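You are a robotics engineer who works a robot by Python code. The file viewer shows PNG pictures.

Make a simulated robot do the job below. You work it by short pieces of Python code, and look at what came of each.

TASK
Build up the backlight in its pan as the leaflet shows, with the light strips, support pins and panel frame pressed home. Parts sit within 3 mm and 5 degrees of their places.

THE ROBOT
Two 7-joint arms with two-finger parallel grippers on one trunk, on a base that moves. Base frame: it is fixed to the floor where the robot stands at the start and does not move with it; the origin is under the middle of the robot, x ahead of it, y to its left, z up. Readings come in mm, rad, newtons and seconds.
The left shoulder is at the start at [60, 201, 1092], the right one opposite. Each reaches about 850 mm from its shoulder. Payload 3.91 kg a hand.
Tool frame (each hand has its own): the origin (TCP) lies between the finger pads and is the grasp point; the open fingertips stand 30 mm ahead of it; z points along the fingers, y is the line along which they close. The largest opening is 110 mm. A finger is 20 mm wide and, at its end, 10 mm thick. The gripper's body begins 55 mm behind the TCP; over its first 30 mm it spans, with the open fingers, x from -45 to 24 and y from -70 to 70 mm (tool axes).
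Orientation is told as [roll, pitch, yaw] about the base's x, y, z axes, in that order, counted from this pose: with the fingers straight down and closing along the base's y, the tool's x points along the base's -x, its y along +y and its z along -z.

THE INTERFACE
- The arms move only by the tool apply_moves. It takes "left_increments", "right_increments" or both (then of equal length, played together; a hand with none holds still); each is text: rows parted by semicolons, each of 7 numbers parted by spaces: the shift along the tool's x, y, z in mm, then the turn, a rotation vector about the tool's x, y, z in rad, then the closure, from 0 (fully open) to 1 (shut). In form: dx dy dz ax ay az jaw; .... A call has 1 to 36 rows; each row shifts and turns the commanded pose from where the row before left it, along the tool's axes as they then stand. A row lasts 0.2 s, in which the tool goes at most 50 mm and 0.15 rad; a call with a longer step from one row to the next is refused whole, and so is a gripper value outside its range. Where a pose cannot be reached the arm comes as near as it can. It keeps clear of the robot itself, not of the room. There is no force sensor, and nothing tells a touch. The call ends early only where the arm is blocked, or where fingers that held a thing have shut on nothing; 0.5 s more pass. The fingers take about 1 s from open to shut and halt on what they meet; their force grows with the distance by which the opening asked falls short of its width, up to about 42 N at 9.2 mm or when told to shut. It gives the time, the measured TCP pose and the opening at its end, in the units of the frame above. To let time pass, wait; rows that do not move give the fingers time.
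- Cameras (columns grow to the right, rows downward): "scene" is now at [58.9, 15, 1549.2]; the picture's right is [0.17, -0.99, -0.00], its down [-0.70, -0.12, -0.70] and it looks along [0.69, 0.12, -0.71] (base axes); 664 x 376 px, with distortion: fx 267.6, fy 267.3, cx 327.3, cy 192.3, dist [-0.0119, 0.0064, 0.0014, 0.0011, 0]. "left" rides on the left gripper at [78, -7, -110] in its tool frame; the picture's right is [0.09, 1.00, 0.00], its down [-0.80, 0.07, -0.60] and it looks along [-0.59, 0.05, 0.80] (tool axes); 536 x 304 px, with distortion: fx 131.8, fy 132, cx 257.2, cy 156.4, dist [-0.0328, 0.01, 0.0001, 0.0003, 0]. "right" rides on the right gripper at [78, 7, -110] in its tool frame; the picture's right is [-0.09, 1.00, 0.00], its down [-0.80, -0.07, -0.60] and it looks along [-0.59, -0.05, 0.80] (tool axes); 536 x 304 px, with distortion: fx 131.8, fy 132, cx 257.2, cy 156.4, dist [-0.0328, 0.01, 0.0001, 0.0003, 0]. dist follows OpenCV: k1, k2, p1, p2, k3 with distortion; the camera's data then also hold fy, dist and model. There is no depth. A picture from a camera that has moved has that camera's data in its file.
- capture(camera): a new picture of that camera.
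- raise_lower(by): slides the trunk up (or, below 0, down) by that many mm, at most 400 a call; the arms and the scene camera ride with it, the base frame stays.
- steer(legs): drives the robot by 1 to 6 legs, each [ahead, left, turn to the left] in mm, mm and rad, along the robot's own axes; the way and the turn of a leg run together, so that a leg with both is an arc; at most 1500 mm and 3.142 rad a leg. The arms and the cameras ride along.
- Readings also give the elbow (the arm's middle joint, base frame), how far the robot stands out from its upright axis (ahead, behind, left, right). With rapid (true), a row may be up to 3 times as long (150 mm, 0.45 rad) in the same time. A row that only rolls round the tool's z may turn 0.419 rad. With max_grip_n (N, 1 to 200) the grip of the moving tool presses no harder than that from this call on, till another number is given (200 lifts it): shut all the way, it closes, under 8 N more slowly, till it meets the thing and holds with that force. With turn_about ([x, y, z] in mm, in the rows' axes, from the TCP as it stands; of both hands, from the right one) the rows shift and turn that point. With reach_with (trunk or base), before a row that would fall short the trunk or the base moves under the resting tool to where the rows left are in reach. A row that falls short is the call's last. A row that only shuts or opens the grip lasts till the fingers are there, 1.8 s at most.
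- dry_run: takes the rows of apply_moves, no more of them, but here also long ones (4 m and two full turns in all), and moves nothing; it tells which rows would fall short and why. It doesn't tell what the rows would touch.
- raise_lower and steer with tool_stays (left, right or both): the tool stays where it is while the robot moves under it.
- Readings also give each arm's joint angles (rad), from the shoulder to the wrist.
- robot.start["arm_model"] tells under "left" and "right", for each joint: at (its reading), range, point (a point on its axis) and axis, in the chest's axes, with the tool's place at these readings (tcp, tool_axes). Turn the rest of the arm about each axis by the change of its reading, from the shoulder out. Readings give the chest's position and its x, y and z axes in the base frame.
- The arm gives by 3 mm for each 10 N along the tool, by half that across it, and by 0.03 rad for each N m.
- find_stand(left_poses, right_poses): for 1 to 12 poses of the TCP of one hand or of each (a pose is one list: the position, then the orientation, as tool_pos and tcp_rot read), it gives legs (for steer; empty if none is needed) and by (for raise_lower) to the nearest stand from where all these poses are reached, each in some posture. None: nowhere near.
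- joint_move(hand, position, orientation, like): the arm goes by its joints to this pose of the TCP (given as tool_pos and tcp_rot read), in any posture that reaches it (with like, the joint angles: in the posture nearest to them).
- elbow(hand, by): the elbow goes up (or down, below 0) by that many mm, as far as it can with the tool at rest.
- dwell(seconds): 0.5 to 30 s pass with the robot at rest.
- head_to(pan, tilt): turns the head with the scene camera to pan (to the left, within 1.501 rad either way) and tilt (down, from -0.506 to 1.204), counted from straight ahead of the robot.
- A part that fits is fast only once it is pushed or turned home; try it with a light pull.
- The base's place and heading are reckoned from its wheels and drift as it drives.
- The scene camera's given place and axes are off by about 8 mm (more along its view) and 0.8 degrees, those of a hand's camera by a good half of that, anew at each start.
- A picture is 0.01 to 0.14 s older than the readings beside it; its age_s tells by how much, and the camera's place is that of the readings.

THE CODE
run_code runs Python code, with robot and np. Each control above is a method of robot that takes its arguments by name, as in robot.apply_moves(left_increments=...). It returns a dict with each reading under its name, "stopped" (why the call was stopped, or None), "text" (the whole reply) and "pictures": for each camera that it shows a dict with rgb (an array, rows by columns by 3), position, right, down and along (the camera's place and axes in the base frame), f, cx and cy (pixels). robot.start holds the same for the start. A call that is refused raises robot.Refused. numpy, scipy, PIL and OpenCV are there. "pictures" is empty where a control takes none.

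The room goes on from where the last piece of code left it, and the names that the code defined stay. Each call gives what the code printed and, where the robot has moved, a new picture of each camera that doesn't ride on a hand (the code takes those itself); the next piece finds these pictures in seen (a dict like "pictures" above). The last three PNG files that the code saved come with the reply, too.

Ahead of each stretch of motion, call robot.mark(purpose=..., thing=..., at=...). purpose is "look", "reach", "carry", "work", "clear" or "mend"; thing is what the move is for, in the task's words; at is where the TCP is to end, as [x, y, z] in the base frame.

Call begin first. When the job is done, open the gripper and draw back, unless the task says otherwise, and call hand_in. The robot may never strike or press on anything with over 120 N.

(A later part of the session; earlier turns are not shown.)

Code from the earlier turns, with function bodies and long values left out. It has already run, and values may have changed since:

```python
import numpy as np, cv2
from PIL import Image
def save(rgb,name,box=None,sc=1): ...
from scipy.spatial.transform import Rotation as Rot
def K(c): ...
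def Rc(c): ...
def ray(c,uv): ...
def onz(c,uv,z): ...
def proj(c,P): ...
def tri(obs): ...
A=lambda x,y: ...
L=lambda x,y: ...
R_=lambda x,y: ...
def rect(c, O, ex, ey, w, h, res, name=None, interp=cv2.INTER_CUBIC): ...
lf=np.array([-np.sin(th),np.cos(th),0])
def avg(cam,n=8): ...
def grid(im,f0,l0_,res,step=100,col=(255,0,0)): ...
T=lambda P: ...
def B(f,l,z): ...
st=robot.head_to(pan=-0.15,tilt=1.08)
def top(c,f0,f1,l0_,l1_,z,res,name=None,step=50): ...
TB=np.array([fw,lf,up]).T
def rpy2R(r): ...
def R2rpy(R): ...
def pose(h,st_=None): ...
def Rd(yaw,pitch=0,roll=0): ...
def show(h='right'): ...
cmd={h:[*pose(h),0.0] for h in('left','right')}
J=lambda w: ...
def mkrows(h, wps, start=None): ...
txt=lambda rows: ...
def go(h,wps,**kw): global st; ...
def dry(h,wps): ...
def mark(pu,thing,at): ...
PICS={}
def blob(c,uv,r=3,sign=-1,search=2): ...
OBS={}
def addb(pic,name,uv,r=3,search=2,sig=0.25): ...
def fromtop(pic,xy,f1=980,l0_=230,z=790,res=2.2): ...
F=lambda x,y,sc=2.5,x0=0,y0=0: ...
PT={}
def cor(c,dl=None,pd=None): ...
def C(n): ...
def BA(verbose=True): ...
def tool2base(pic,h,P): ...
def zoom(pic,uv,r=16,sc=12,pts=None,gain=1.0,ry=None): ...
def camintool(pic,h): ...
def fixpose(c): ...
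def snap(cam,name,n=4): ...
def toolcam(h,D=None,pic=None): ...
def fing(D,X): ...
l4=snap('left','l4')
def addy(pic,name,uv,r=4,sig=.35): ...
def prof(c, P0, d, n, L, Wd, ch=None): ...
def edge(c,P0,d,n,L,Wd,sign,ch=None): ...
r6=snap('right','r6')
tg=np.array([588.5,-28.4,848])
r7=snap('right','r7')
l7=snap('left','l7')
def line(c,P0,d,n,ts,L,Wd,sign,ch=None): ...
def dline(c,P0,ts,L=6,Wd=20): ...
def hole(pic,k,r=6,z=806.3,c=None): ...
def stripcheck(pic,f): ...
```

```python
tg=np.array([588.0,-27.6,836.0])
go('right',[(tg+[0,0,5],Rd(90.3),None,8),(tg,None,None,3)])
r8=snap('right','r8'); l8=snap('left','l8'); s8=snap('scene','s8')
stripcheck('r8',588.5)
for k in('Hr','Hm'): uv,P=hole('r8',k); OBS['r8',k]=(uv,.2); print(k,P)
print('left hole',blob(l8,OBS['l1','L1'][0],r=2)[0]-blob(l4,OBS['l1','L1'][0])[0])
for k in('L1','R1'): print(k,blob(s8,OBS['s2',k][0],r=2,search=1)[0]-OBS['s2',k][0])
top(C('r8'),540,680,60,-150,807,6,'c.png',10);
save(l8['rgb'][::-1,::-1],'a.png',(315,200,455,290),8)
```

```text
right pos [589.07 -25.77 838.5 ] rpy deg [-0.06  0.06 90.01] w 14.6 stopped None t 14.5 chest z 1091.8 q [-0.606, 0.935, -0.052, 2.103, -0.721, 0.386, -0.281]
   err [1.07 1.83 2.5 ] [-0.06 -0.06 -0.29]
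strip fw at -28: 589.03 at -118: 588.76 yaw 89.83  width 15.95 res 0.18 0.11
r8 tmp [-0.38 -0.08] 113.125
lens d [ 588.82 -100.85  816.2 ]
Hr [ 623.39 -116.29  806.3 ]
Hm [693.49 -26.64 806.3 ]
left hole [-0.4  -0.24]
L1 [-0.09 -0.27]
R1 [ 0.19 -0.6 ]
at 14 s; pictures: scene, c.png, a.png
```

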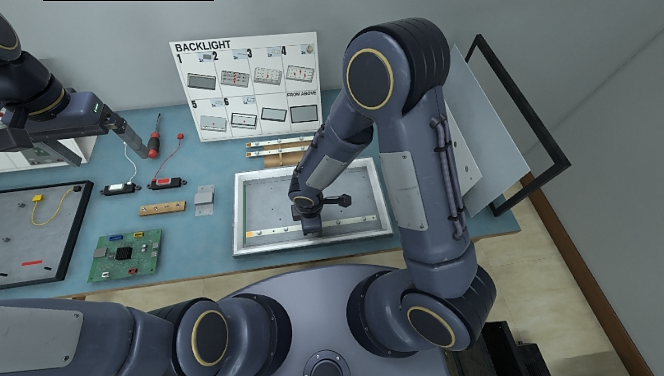

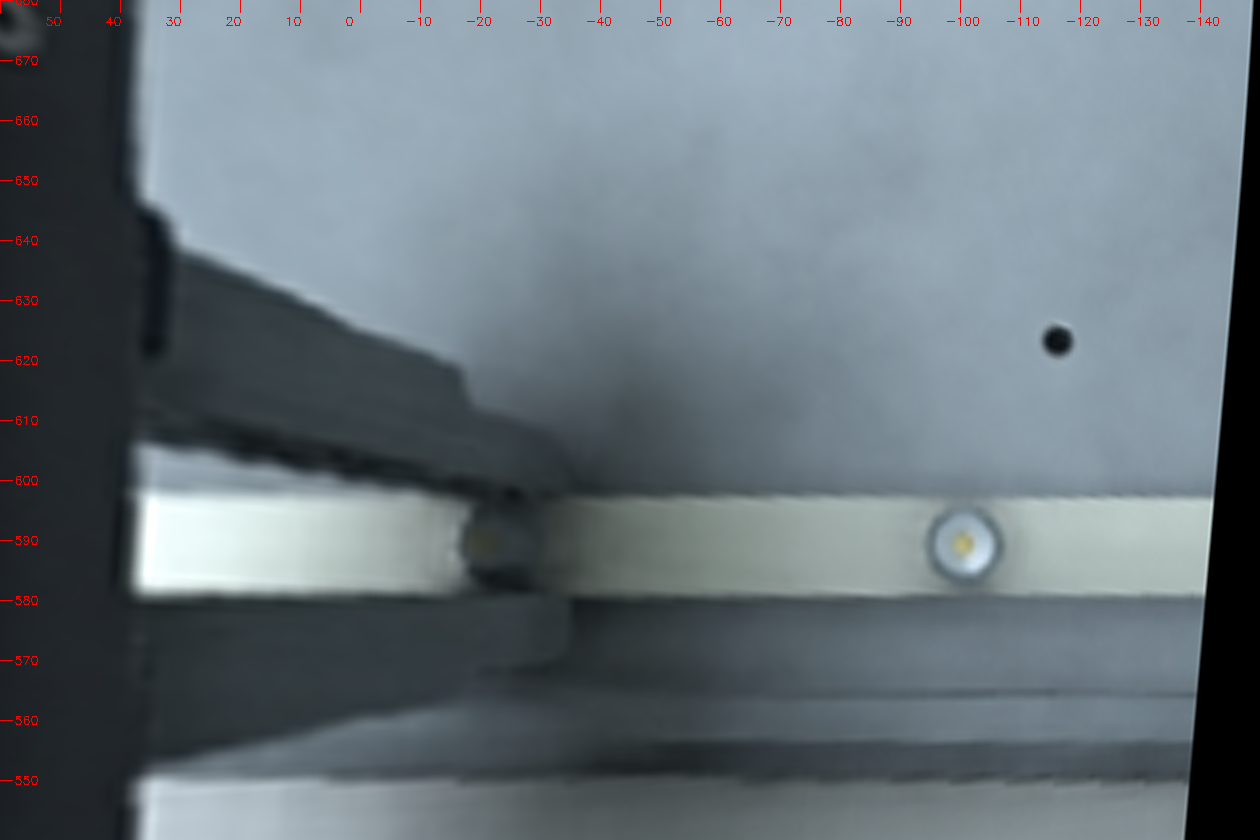

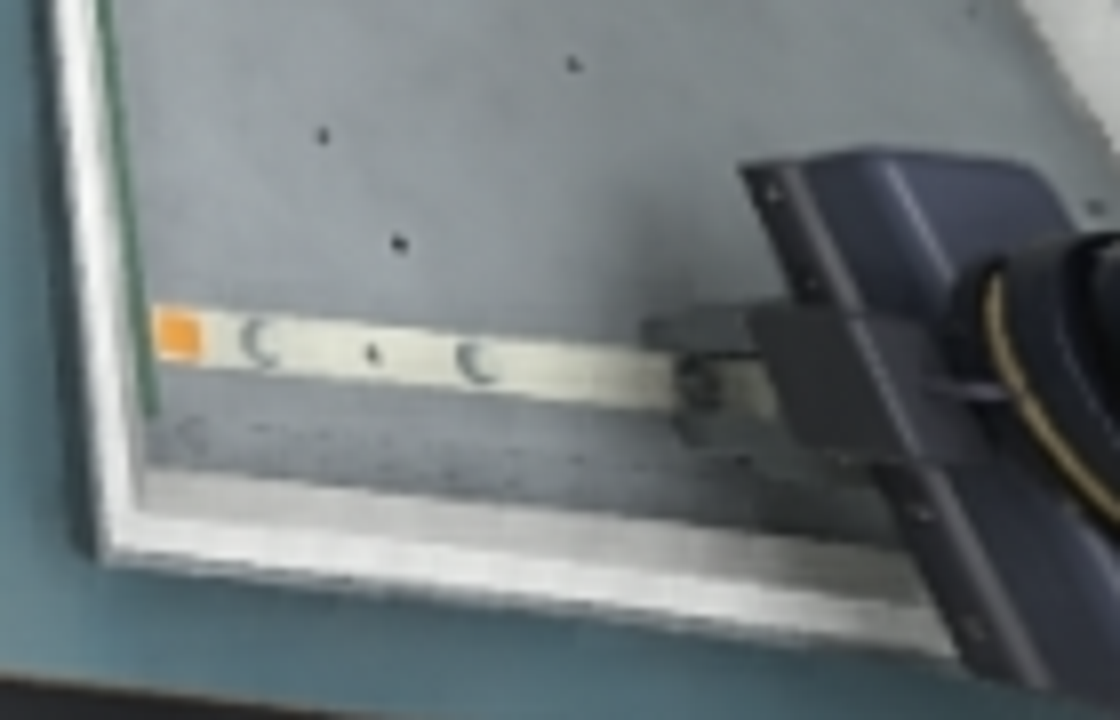

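```python
mark('work','light strip',tg)
go('right',[(tg-[0,0,4],None,None,2)])
go('right',[(tg-[0,0,10],None,None,2)])
r9=snap('right','r9'); l9=snap('left','l9'); s9=snap('scene','s9')
stripcheck('r9',588.5)
for k in('Hr','Hm'): uv,P=hole('r9',k); OBS['r9',k]=(uv,.2); print(k,P)
print('left hole',blob(l9,OBS['l1','L1'][0],r=2)[0]-blob(l4,OBS['l1','L1'][0])[0])
top(C('r9'),540,680,60,-150,807,6,'c.png',10);
save(l9['rgb'][::-1,::-1],'a.png',(315,200,455,290),8)
```

```text
right pos [588.99 -25.72 838.5 ] rpy deg [-0.06  0.06 90.01] w 14.6 stopped None t 15.0 chest z 1091.9 q [-0.606, 0.937, -0.052, 2.103, -0.721, 0.386, -0.281]
   err [0.99 1.88 6.5 ] [-0.06 -0.06 -0.29]
right pos [588.99 -25.72 838.5 ] rpy deg [-0.06  0.06 90.01] w 14.6 stopped None t 15.8 chest z 1092.9 q [-0.604, 0.939, -0.052, 2.101, -0.723, 0.386, -0.283]
   err [ 0.99  1.88 12.5 ] [-0.06 -0.06 -0.29]
strip fw at -28: 588.96 at -118: 588.67 yaw 89.82  width 15.96 res 0.18 0.11
r9 tmp [-0.3  -0.09] 119.75
lens d [ 588.75 -100.8   816.2 ]
Hr [ 623.31 -116.24  806.3 ]
Hm [693.4  -26.65 806.3 ]
left hole [-0.26  0.16]
at 16 s; pictures: scene, c.png, a.png
```

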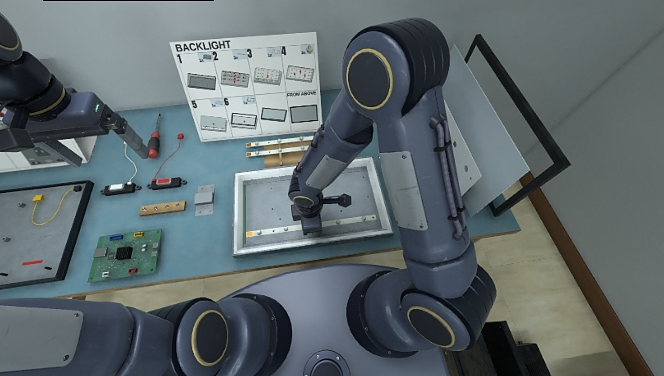

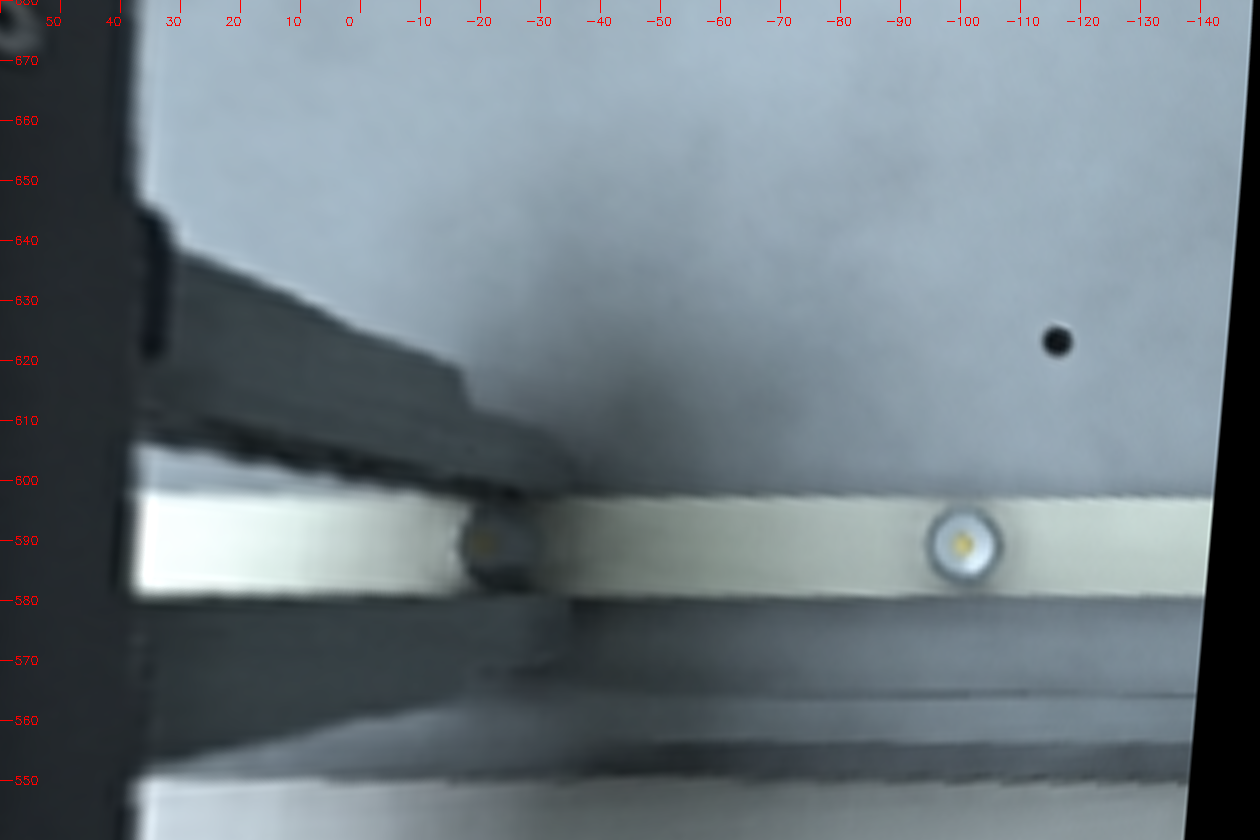

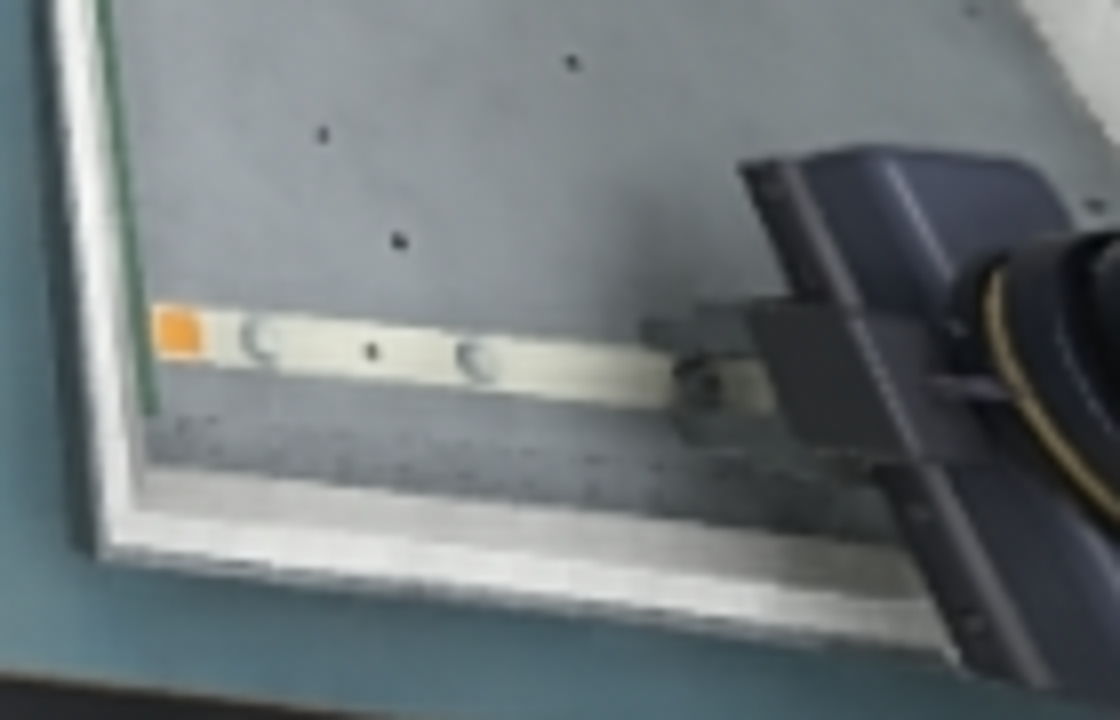

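```python
go('right',[(tg-[0,0,3],None,None,4),(tg-[0,0,3],None,J(24),4)])
r10=snap('right','r10')
stripcheck('r10',588.5)
for k in('Hr','Hm'): uv,P=hole('r10',k); print(k,P,uv-OBS['r9',k][0],OBS['r9',k][0]-OBS['r8',k][0])
top(C('r10'),540,680,60,-150,807,6,'c.png',10);
```

```text
right pos [589.13 -25.68 838.5 ] rpy deg [-0.06 -0.06 90.01] w 23.9 stopped None t 17.0 chest z 1092.5 q [-0.606, 0.935, -0.052, 2.103, -0.721, 0.386, -0.283]
   err [1.13 1.92 5.5 ] [ 0.06 -0.06 -0.29]
strip fw at -28: 588.28 at -118: 588.05 yaw 89.85  width 15.98 res 0.10 0.08
r10 tmp [ 0.38 -0.14] 124.75
lens d [ 588.17 -100.75  816.2 ]
Hr [ 622.63 -116.1   806.3 ] [ 0.87 -0.06] [-0.01 -0.01]
Hm [692.99 -26.59 806.3 ] [ 0.39 -0.05] [-0.02 -0.04]
at 17 s; pictures: scene, c.png
```

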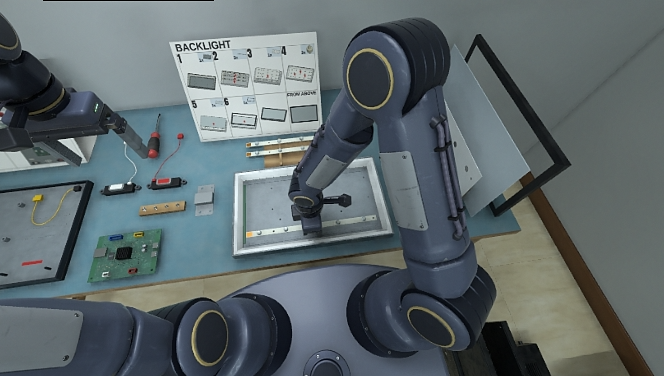

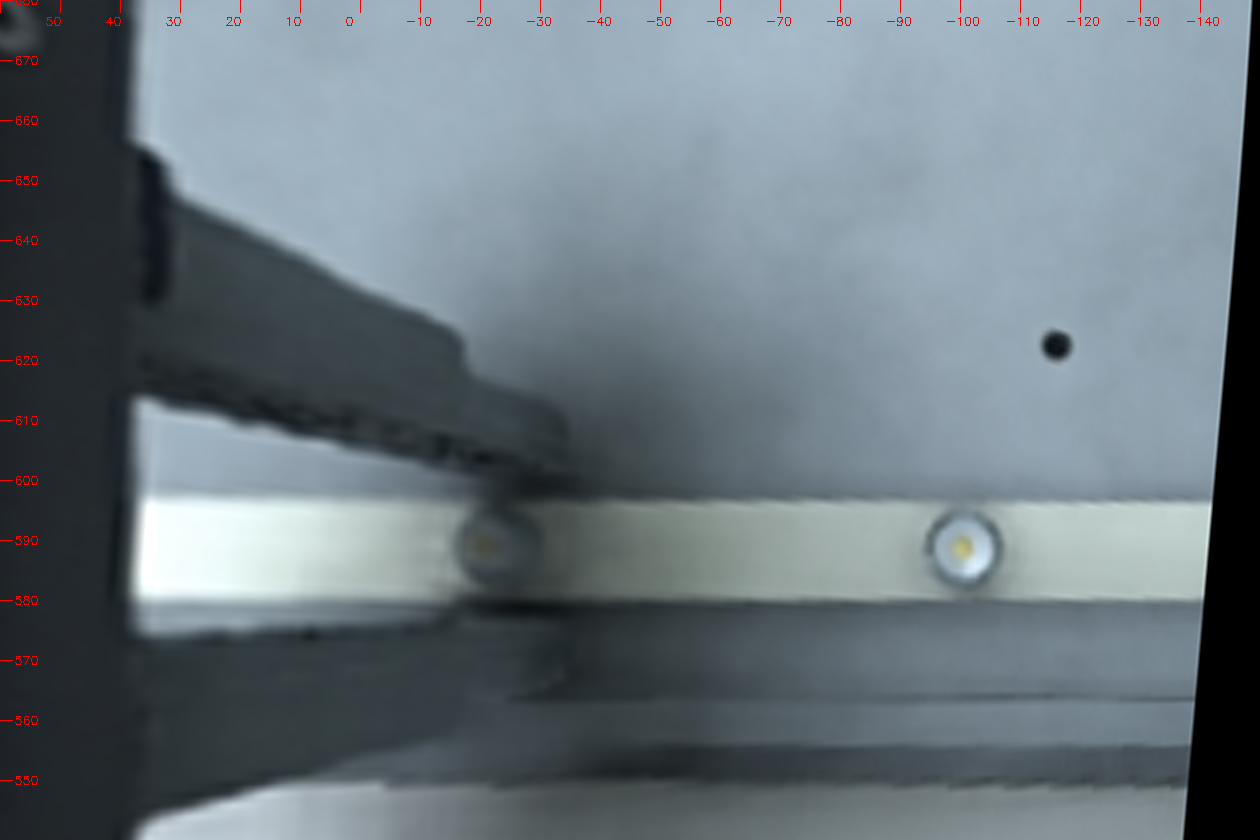

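```python
mark('work','light strip',tg+[0,0,8])
go('right',[(tg+[0,0,1.2],None,None,5),(tg+[0,0,1.2],None,1.0,4)],max_grip_n=3)
r11=snap('right','r11')
go('right',[(tg+[0,0,6],None,None,2)])
r12=snap('right','r12')
for p in('r11','r12'):
    stripcheck(p,588.5)
    for k in('Hr','Hm'): uv,P=hole(p,k); print(k,P,uv-OBS['r9',k][0])
Image.fromarray(np.vstack([top(C(p),560,640,60,-150,808,6,None,10) for p in('r11','r12')])).save('c.png')
```

```text
right pos [588.66 -25.86 838.5 ] rpy deg [-0.06  0.06 90.01] w 15.4 stopped None t 18.8 chest z 1091.9 q [-0.607, 0.935, -0.054, 2.105, -0.721, 0.386, -0.281]
   err [0.66 1.74 1.3 ] [-0.06 -0.06 -0.29]
right pos [587.36 -27.17 841.7 ] rpy deg [-0.06  0.06 90.01] w 15.4 stopped None t 19.6 chest z 1091.8 q [-0.606, 0.925, -0.049, 2.108, -0.717, 0.393, -0.283]
   err [-0.64  0.43 -0.3 ] [-0.06 -0.06 -0.29]
strip fw at -28: 588.42 at -118: 588.20 yaw 89.86  width 15.99 res 0.07 0.09
r11 tmp [ 0.25 -0.12] 123.625
lens d [ 588.28 -100.93  816.2 ]
Hr [ 622.83 -116.13  806.3 ] [0.25 0.35]
Hm [693.01 -26.65 806.3 ] [0.1 0.1]
strip fw at -28: 587.14 at -118: 586.92 yaw 89.86  width 16.05 res 0.05 0.08
r12 tmp [ 1.64 -0.19] 115.5
lens d [ 587.1  -102.19  819.4 ]
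Hr [ 621.92 -117.3   806.3 ] [0.98 0.84]
Hm [692.38 -27.49 806.3 ] [ 0.99 -0.84]
at 20 s; pictures: scene, c.png
```

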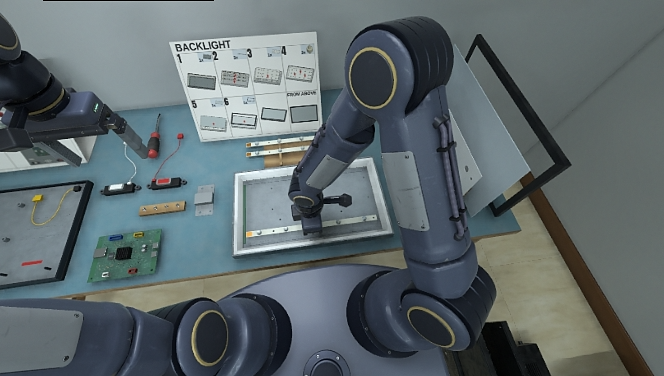

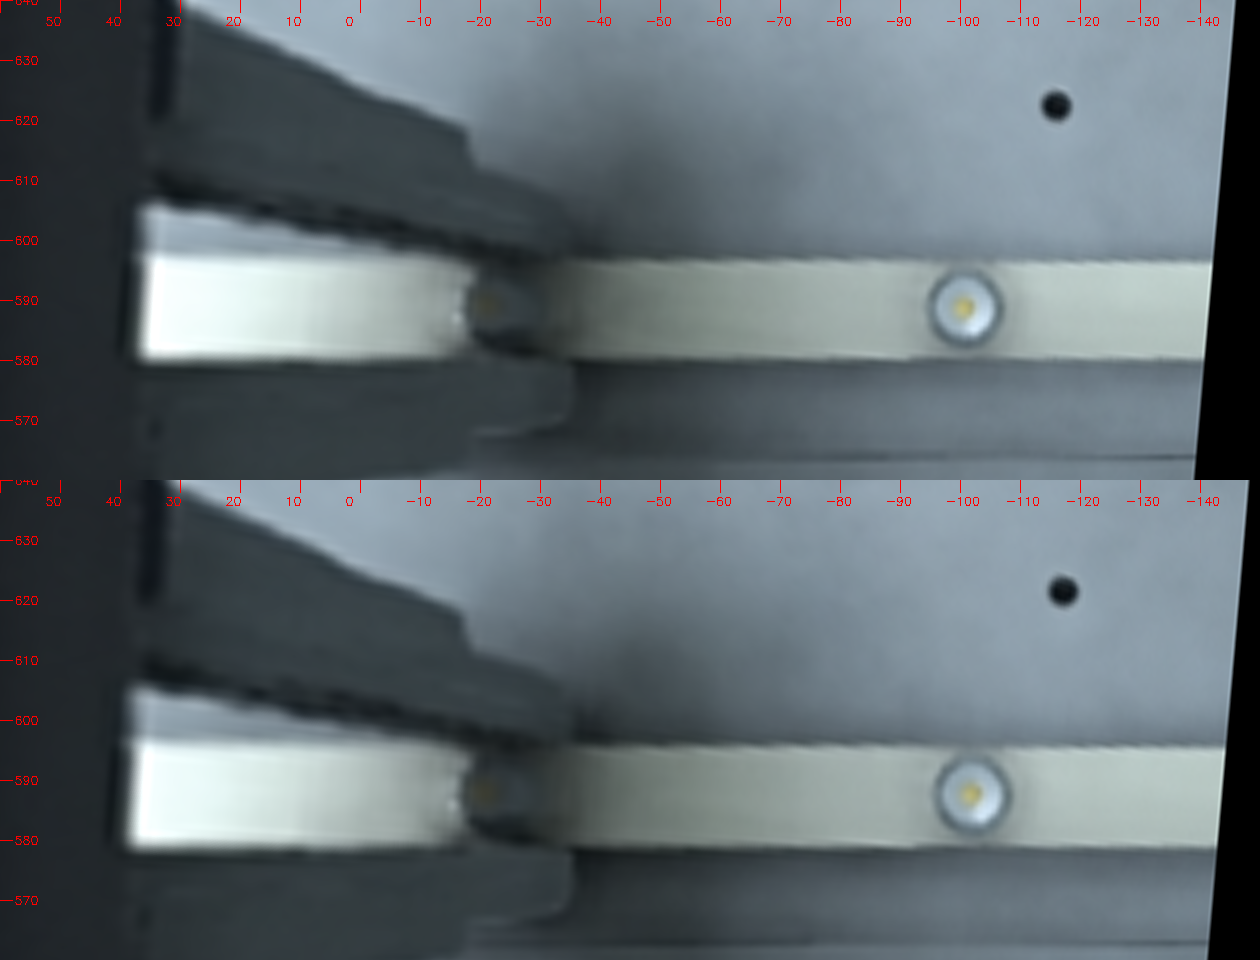

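```python
mark('work','light strip',tg)
go('right',[(tg+[0,0,14],None,None,8),(tg+[-.3,0,5],None,None,9),(tg+[-.3,0,0.5],None,None,3)])
r13=snap('right','r13'); stripcheck('r13',588.5); print(hole('r13','Hr')[1])
go('right',[(tg+[-.3,0,0.5],None,J(21),4),(tg+[0,0,16],None,None,8),(tg+[0,0,16],None,1.0,8)],max_grip_n=30)
r14=snap('right','r14')
for z in(9,5,0):
    go('right',[(tg+[0,0,z],None,None,3)])
    snap('right','p%d'%z)
for p in('r14','p9','p5','p0'):
    addy(p,'tmp',proj(C(p),B(588.3,-102.5,816))[0],4); u=OBS.pop((p,'tmp'))[0]; print(u,TB.T@onz(C(p),u,816),hole(p,'Hr',z=808),hole(p,'Hm',z=808))
Image.fromarray(np.vstack([top(C(p),560,640,60,-150,808,6,None,10) for p in('p9','p0')])).save('c.png')
```

```text
right pos [587.16 -25.98 839.8 ] rpy deg [-0.06  0.06 90.01] w 15.4 stopped None t 20.9 chest z 1092.0 q [-0.609, 0.935, -0.054, 2.107, -0.723, 0.384, -0.278]
   err [-0.54  1.62  3.3 ] [-0.06 -0.06 -0.29]
strip fw at -28: 586.95 at -118: 586.76 yaw 89.88  width 16.00 res 0.06 0.11
r13 tmp [ 1.83 -0.37] 124.625
lens d [ 586.92 -101.11  817.5 ]
[ 622.07 -116.42  806.3 ]
right pos [586.87 -26.27 840.2 ] rpy deg [ 0.06  0.06 90.01] w 20.6 stopped stopped in row 1 (right hand): the arm was blocked; the commanded pose is now the measured one t 21.8 chest z 1091.7 q [-0.609, 0.934, -0.054, 2.108, -0.721, 0.386, -0.279]
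   err [ -1.13   1.33 -11.8 ] [-0.06  0.06 -0.29]
time: 21.8
left_tool_pos: [380.2, 624.2, 1151.1]
left_tcp_rot: [0.0, 0.0, 0.573]
left_width: 110.0
left_joint angles: [0.031, 0.058, -0.089, 1.644, -0.347, 1.408, -0.068]
left_elbow: [132.1, 437.3, 1409.8]
right_tool_pos: [510.6, 290.5, 840.2]
right_tcp_rot: [0.001, 0.001, 2.133]
right_width: 20.6
right_joint angles: [-0.609, 0.934, -0.054, 2.108, -0.721, 0.386, -0.279]
right_elbow: [541.3, 177.2, 1332.6]
right joints allow a turn about the tool's z of: [5.061, -3.142]
trunk travel left (down, up): [-536.0, 54.0]
robot x, y, heading: [241.0, 127.5, 0.577]
stands out: [434.0, 287.0, 410.0, 297.0]
chest position: [238.4, 129.3, 1091.7]
chest axes: [[0.8399, 0.5427, -0.0016], [-0.5427, 0.8399, -0.0009], [0.0008, 0.0016, 1.0]]
head pan, tilt: [-0.148, 1.079]
stopped in row 1 (right hand): the arm was blocked; the commanded pose is now the measured one
right pos [590.4  -26.48 839.1 ] rpy deg [ 0.06  0.17 90.01] w 15.4 stopped stopped in row 3 (right hand): the arm was blocked; the commanded pose is now the measured one t 22.9 chest z 1091.7 q [-0.606, 0.935, -0.051, 2.103, -0.719, 0.389, -0.281]
   err [ 2.4   1.12 -5.9 ] [-0.17  0.06 -0.29]
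time: 22.9
left_tool_pos: [380.2, 624.1, 1151.1]
left_tcp_rot: [0.0, 0.0, 0.573]
left_width: 110.0
left_joint angles: [0.031, 0.058, -0.089, 1.644, -0.347, 1.407, -0.068]
left_elbow: [132.1, 437.3, 1409.8]
right_tool_pos: [513.7, 292.2, 839.1]
right_tcp_rot: [0.001, 0.003, 2.133]
right_width: 15.4
right_joint angles: [-0.606, 0.935, -0.051, 2.103, -0.719, 0.389, -0.281]
right_elbow: [542.0, 177.4, 1332.6]
right joints allow a turn about the tool's z of: [5.061, -3.142]
trunk travel left (down, up): [-536.0, 54.0]
robot x, y, heading: [241.0, 127.5, 0.577]
stands out: [433.0, 287.0, 410.0, 297.0]
chest position: [238.4, 129.3, 1091.7]
chest axes: [[0.84, 0.5426, -0.0015], [-0.5426, 0.84, -0.0008], [0.0008, 0.0015, 1.0]]
head pan, tilt: [-0.148, 1.079]
stopped in row 3 (right hand): the arm was blocked; the commanded pose is now the measured one
right pos [590.4  -26.48 839.  ] rpy deg [-0.06  0.06 90.01] w 14.9 stopped None t 23.8 chest z 1092.1 q [-0.607, 0.937, -0.054, 2.103, -0.721, 0.386, -0.279]
   err [ 2.4   1.12 -2.  ] [-0.06 -0.06 -0.29]
right pos [590.4  -26.48 839.  ] rpy deg [-0.06  0.06 90.01] w 14.9 stopped None t 24.3 chest z 1091.8 q [-0.606, 0.939, -0.052, 2.101, -0.721, 0.386, -0.281]
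   err [2.4  1.12 3.  ] [-0.06 -0.06 -0.29]
r14 tmp [1.76 1.88] 154.375
[249.57  66.93] [ 586.96 -101.02  816.  ] (array([208.19,  49.92]), array([ 621.5 , -116.24,  808.  ])) (array([176.19, 144.35]), array([691.48, -26.99, 808.  ]))
p9 tmp [-1.89  1.28] 155.875
[250.01  66.29] [ 590.01 -101.73  816.  ] (array([208.68,  48.74]), array([ 624.1 , -117.18,  808.  ])) (array([176.38, 144.1 ]), array([693.73, -28.2 , 808.  ]))
p5 tmp [-1.94  1.33] 158.125
[250.01  66.28] [ 590.04 -101.7   816.  ] (array([208.72,  48.67]), array([ 624.05, -117.14,  808.  ])) (array([176.47, 144.07]), array([693.74, -28.12, 808.  ]))
p0 tmp [-1.94  1.33] 162.875
[250.01  66.28] [ 590.04 -101.7   816.  ] (array([208.71,  48.67]), array([ 624.07, -117.15,  808.  ])) (array([176.46, 144.07]), array([693.76, -28.12, 808.  ]))
at 24 s; pictures: scene, c.png
```

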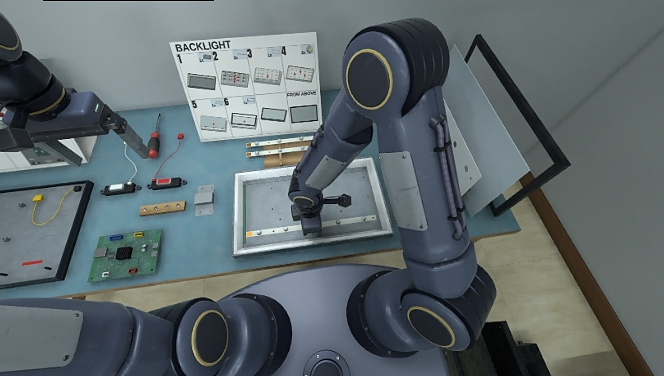

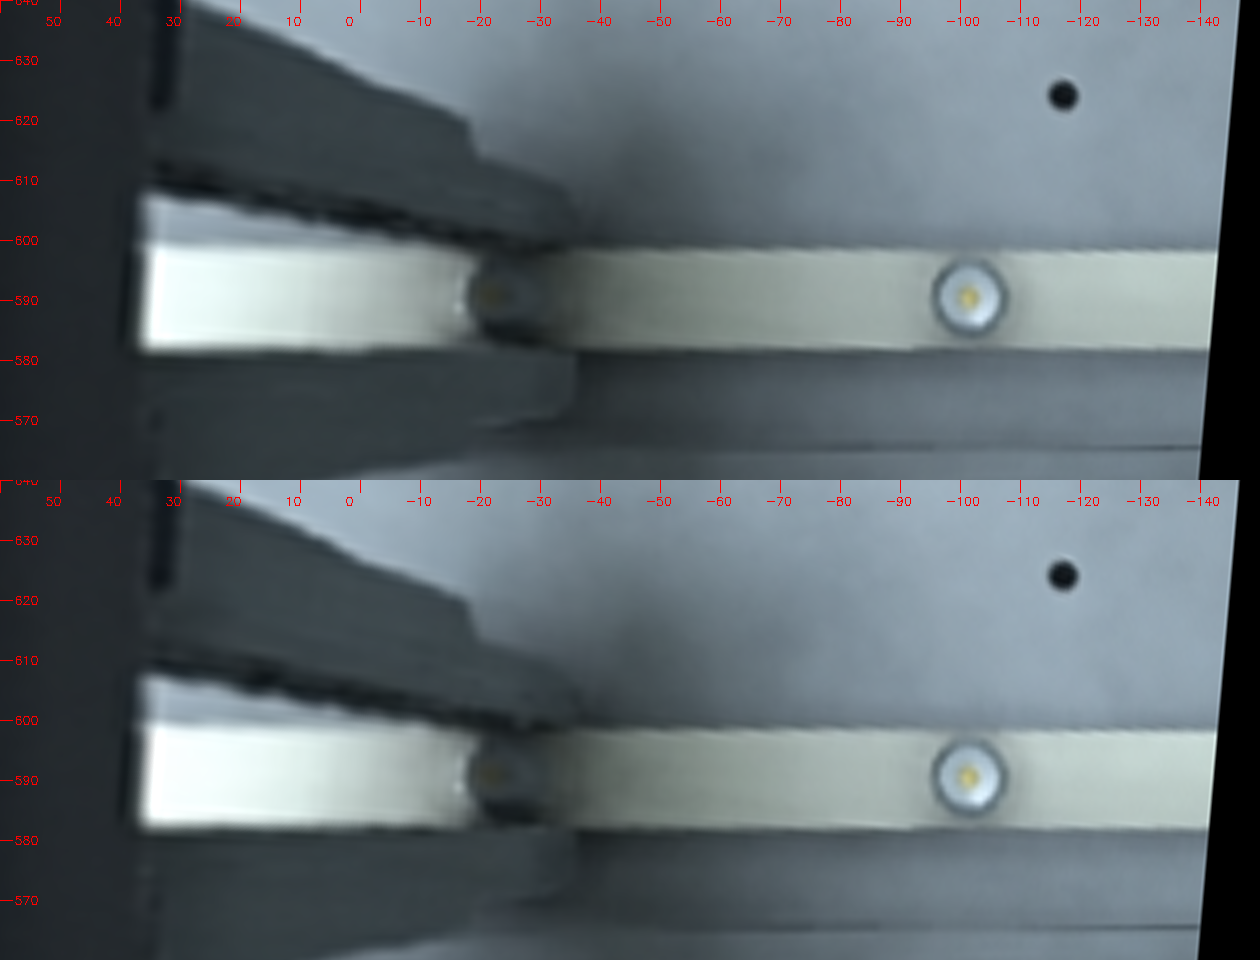

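```python
class Stop(Exception): pass
def go(h,wps,ok=False,**kw):
    global st
    rows,end=mkrows(h,wps)
    assert len(rows)<=36,len(rows)
    st=robot.apply_moves(**{h+'_increments':txt(rows)},**kw)
    cmd[h]=end; p,R=pose(h)
    print(h,'pos',p,'rpy',np.degrees(R2rpy(R)),'w',st[h+'_width'],'err',p-end[0],np.degrees(Rot.from_matrix(R@end[1].T).as_rotvec()),'t',st['time'])
    if st['stopped']:
        print('STOPPED:',st['stopped'])
        import re; m=re.search(r'row (\d+)',st['stopped'])
        cmd[h]=[p,R,rows[int(m.group(1))-1][6] if m else end[2]]
        if not ok: raise Stop(st['stopped'])
    return st
cmd['right']=[np.array([588.5,-27,829.8]),Rd(90.0),1.0]
tg=np.array([588.5,-27,839.0])
mark('work','light strip',tg+[0,0,8])
go('right',[(tg+[0,0,.6],None,None,5),(tg+[0,0,.6],None,J(21),4),(tg+[0,0,15],None,None,8),(tg+[0,0,15],None,1.0,8)])
snap('right','r14')
for z in(9,5,0):
    go('right',[(tg+[0,0,z],None,None,3)])
    snap('right','p%d'%z)
for p in('r14','p9','p5','p0'):
    addy(p,'tmp',proj(C(p),B(588.3,-102,816))[0],4); u=OBS.pop((p,'tmp'))[0]; print(u,TB.T@onz(C(p),u,816),hole(p,'Hr',z=808),hole(p,'Hm',z=808))
Image.fromarray(np.vstack([top(C(p),560,640,60,-150,808,6,None,10) for p in('p9','p0')])).save('c.png')
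```

```text
right pos [586.66 -26.97 854.8 ] rpy [ 0.17  0.17 90.01] w 0.0 err [-1.84  0.03  0.8 ] [-0.17  0.17  0.01] t 27.0
right pos [588.62 -26.31 848.2 ] rpy [ 0.17  0.17 90.01] w 0.0 err [0.12 0.69 0.2 ] [-0.17  0.17  0.01] t 28.0
right pos [588.89 -26.24 848.1 ] rpy [ 0.06  0.17 90.01] w 0.0 err [0.39 0.76 4.1 ] [-0.17  0.06  0.01] t 28.6
right pos [588.84 -26.33 848.  ] rpy [-0.11  0.17 89.95] w 0.0 err [0.34 0.67 9.  ] [-0.17 -0.11 -0.05] t 29.3
r14 tmp [ 2.14 -0.39] 136.625
[250.81  65.81] [ 586.23 -102.14  816.  ] (array([213.25,  50.24]), array([ 620.77, -117.49,  808.  ])) (array([181.69, 138.76]), array([690.67, -27.94, 808.  ]))
p9 tmp [ 0.48 -0.24] 152.75
[250.78  65.13] [ 587.85 -102.14  816.  ] (array([211.45,  49.26]), array([ 622.44, -117.17,  808.  ])) (array([179.43, 140.64]), array([692.24, -28.04, 808.  ]))
p5 tmp [ 0.32 -0.33] 160.875
[250.98  64.92] [ 587.98 -102.23  816.  ] (array([211.66,  49.07]), array([ 622.57, -117.22,  808.  ])) (array([179.72, 140.48]), array([692.18, -28.12, 808.  ]))
p0 tmp [ 0.36 -0.45] 158.125
[251.    64.92] [ 587.93 -102.31  816.  ] (array([211.68,  49.04]), array([ 622.52, -117.36,  808.  ])) (array([179.82, 140.34]), array([692.18, -28.4 , 808.  ]))
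at 29 s; pictures: scene, c.png
```

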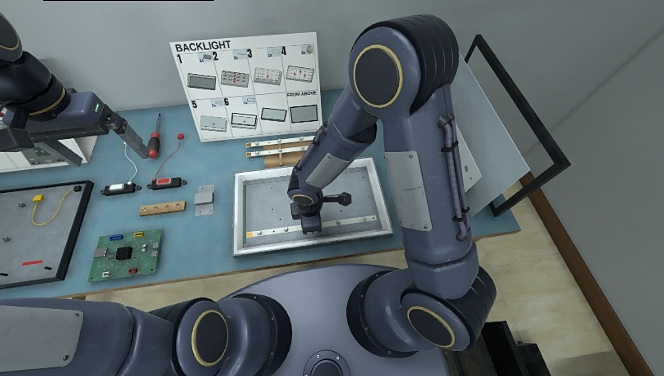

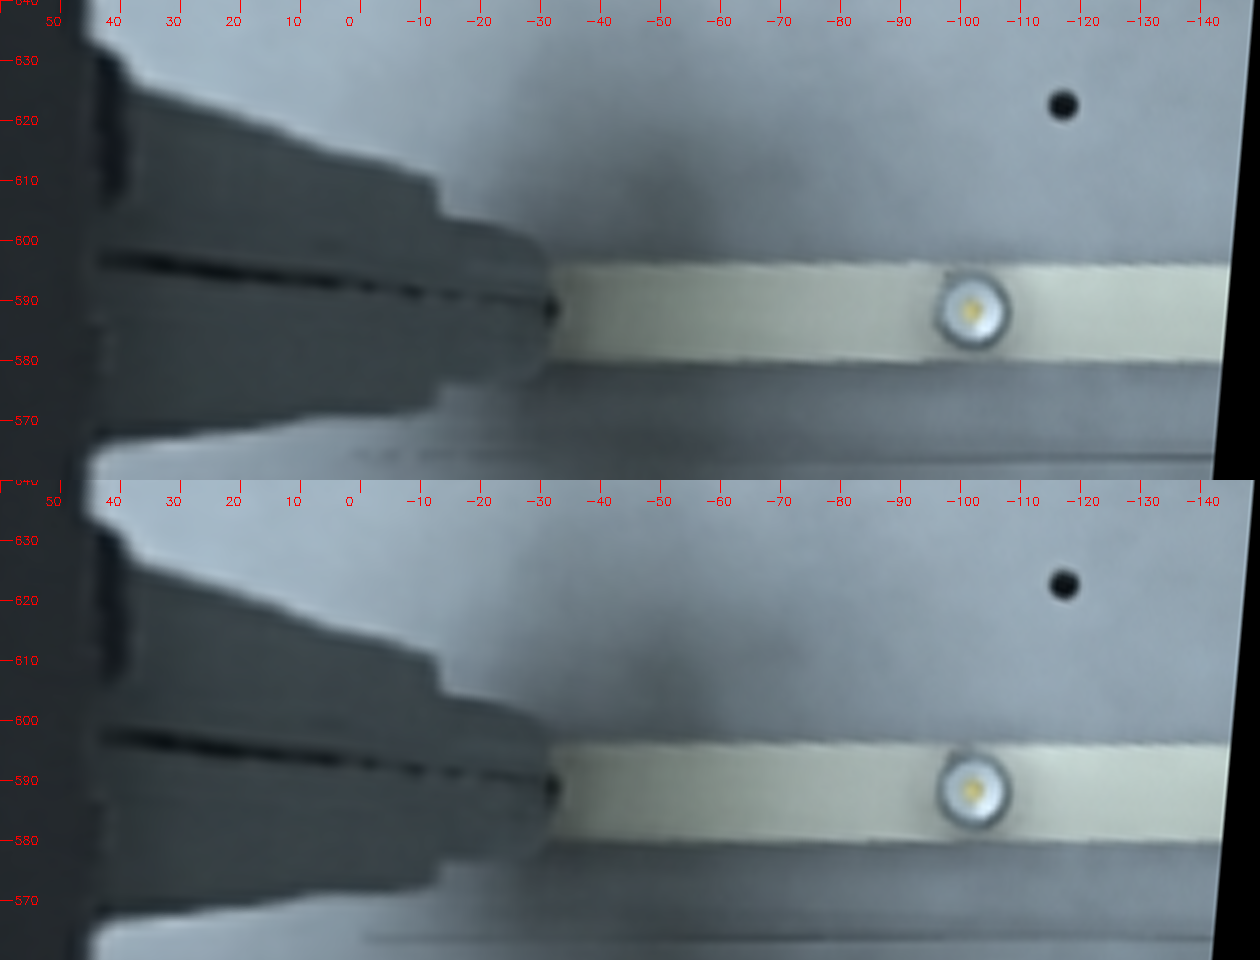

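```python
mark('work','light strip',tg+[0,0,5])
go('right',[(tg+[0,0,13],None,None,7),(tg+[0,0,13],None,J(22),4),(tg+[0,0,4],None,None,9),(tg+[0,0,.3],None,None,4),(tg+[0,0,.3],None,1.0,8)],max_grip_n=2)
r11=snap('right','r11')
go('right',[(tg+[0,0,5],None,None,2)],ok=True)
r12=snap('right','r12')
for p in('r11','r12'):
    stripcheck(p,588.5)
    for k in('Hr','Hm'): uv,P=hole(p,k,z=808); print(k,P,uv-OBS['r9',k][0])
Image.fromarray(np.vstack([top(C(p),560,640,60,-150,808,6,None,10) for p in('r11','r12')])).save('c.png')
```

```text
right pos [587.   -27.18 838.6 ] rpy [-0.06  0.06 89.95] w 15.8 err [-1.5  -0.18 -0.7 ] [-0.06 -0.06 -0.05] t 32.2
right pos [586.76 -27.38 844.1 ] rpy [ 0.11  0.11 90.01] w 12.5 err [-1.74 -0.38  0.1 ] [-0.11  0.11  0.01] t 33.4
strip fw at -28: 586.77 at -118: 586.58 yaw 89.88  width 15.86 res 0.06 0.24
r11 tmp [ 2.02 -0.86] 135.75
lens d [ 586.72 -102.64  816.3 ]
Hr [ 621.08 -117.51  808.  ] [-0.33  0.2 ]
Hm [690.3  -29.05 808.  ] [-0.08  0.04]
strip fw at -28: 587.04 at -118: 586.01 yaw 89.34  width 15.27 res 0.75 0.98
r12 tmp [ 1.96 -0.47] 145.875
lens d [ 586.81 -102.57  821.8 ]
Hr [ 620.98 -117.06  808.  ] [1.63 1.56]
Hm [690.34 -28.22 808.  ] [ 1.93 -1.38]
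at 33 s; pictures: scene, c.png
```

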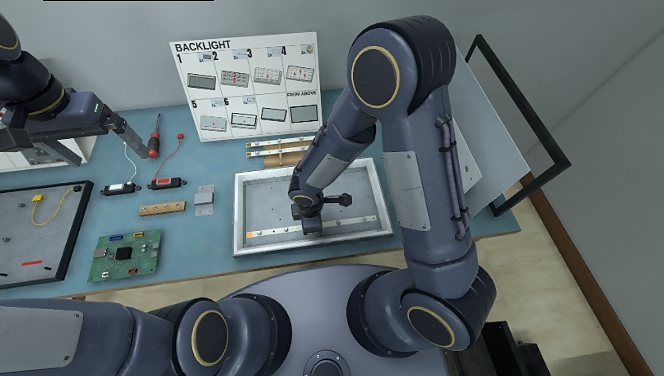

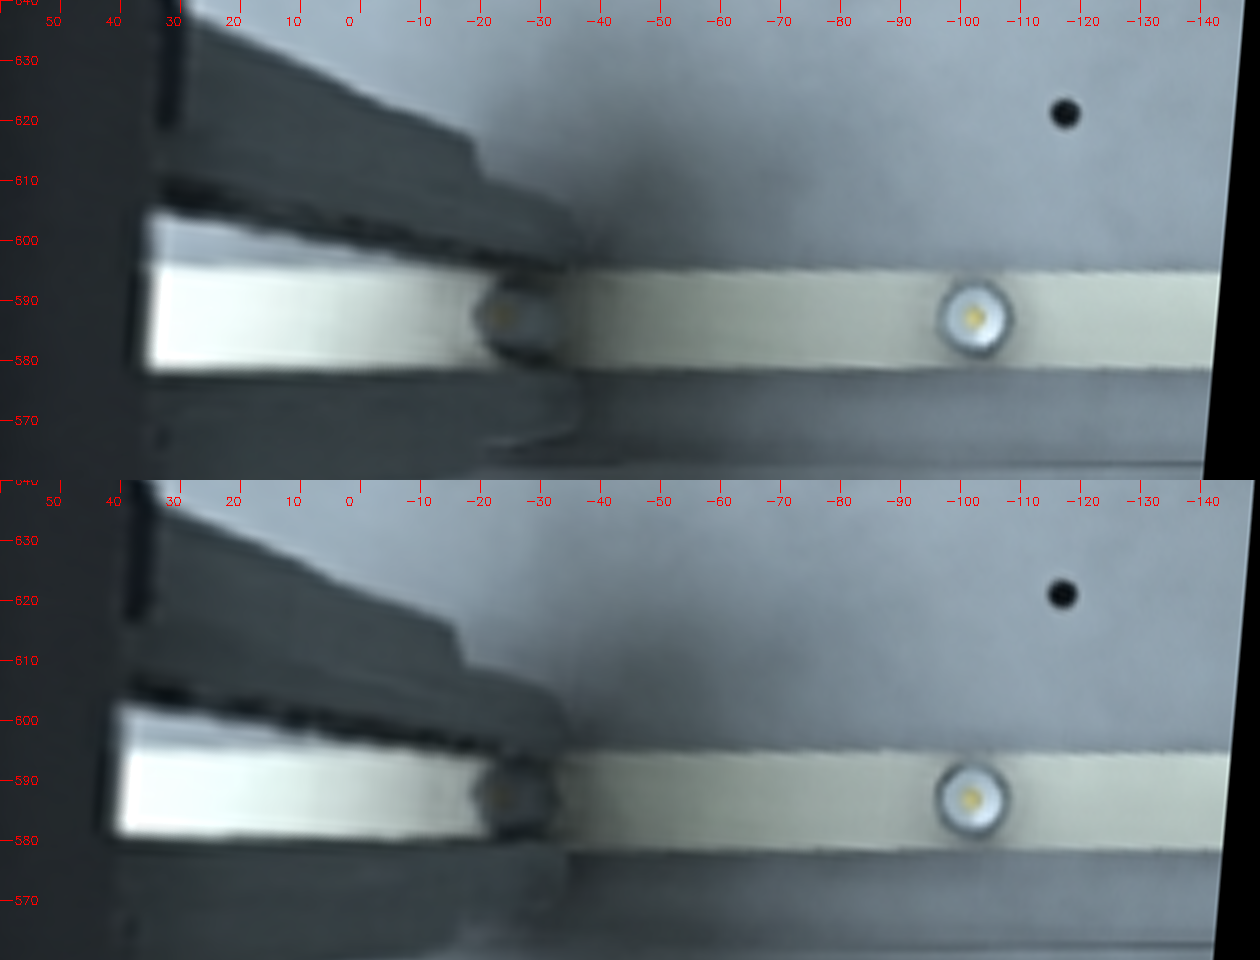

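```python
go('right',[(tg+[0,0,13],None,None,3)],ok=True)
snap('right','r15')
def swid(pic,f,z):
    c=C(pic); ts=np.array([-135,-120,-85,-70,-55])
    k0,e0=line(c,(f-8,0,z),(1,0,0),(0,1,0),ts,8,10,1,[1,1,-1.5]); k1,e1=line(c,(f+8,0,z),(1,0,0),(0,1,0),ts,8,10,-1,[1,1,-1.5])
    print('width at z',z,16+np.polyval(k1-k0,-90),'mid',f+np.polyval(k1+k0,-90)/2)
swid('r15',587,810.3); swid('r11',587,810.3)
assert st['right_width']<12
mark('reach','light strip',(865.3,-27.3,843))
go('right',[((600,-27,878),None,J(26),28),((640,-27,888),None,None,45),((830,-27.3,888),None,None,48),((860,-27.3,876),None,None,40),((865.3,-27.3,858),Rd(90),None,20)],max_grip_n=35)
snap('right','r16'); snap('scene','s16'); snap('left','l16')
top(C('r16'),800,930,70,-150,812,6,'c.png',10); top(C('s16'),500,950,220,-280,810,2.6,'a.png');
```

```text
right pos [587.52 -26.92 851.5 ] rpy [ 0.17  0.29 89.9 ] w 0.6 err [-0.98  0.08 -0.5 ] [-0.29  0.17 -0.1 ] t 34.6
STOPPED: stopped in row 3 (right hand): the held thing left the tool; the commanded pose is now the measured one
width at z 810.3 15.74341919130045 mid 587.662590035011
width at z 810.3 15.838848252757863 mid 586.6417240855793
right pos [865.24 -27.85 858.6 ] rpy [ 0.29 -0.06 90.07] w 26.3 err [-0.06 -0.55  0.6 ] [0.06 0.29 0.07] t 36.8
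at 37 s; pictures: scene, c.png, a.png
```

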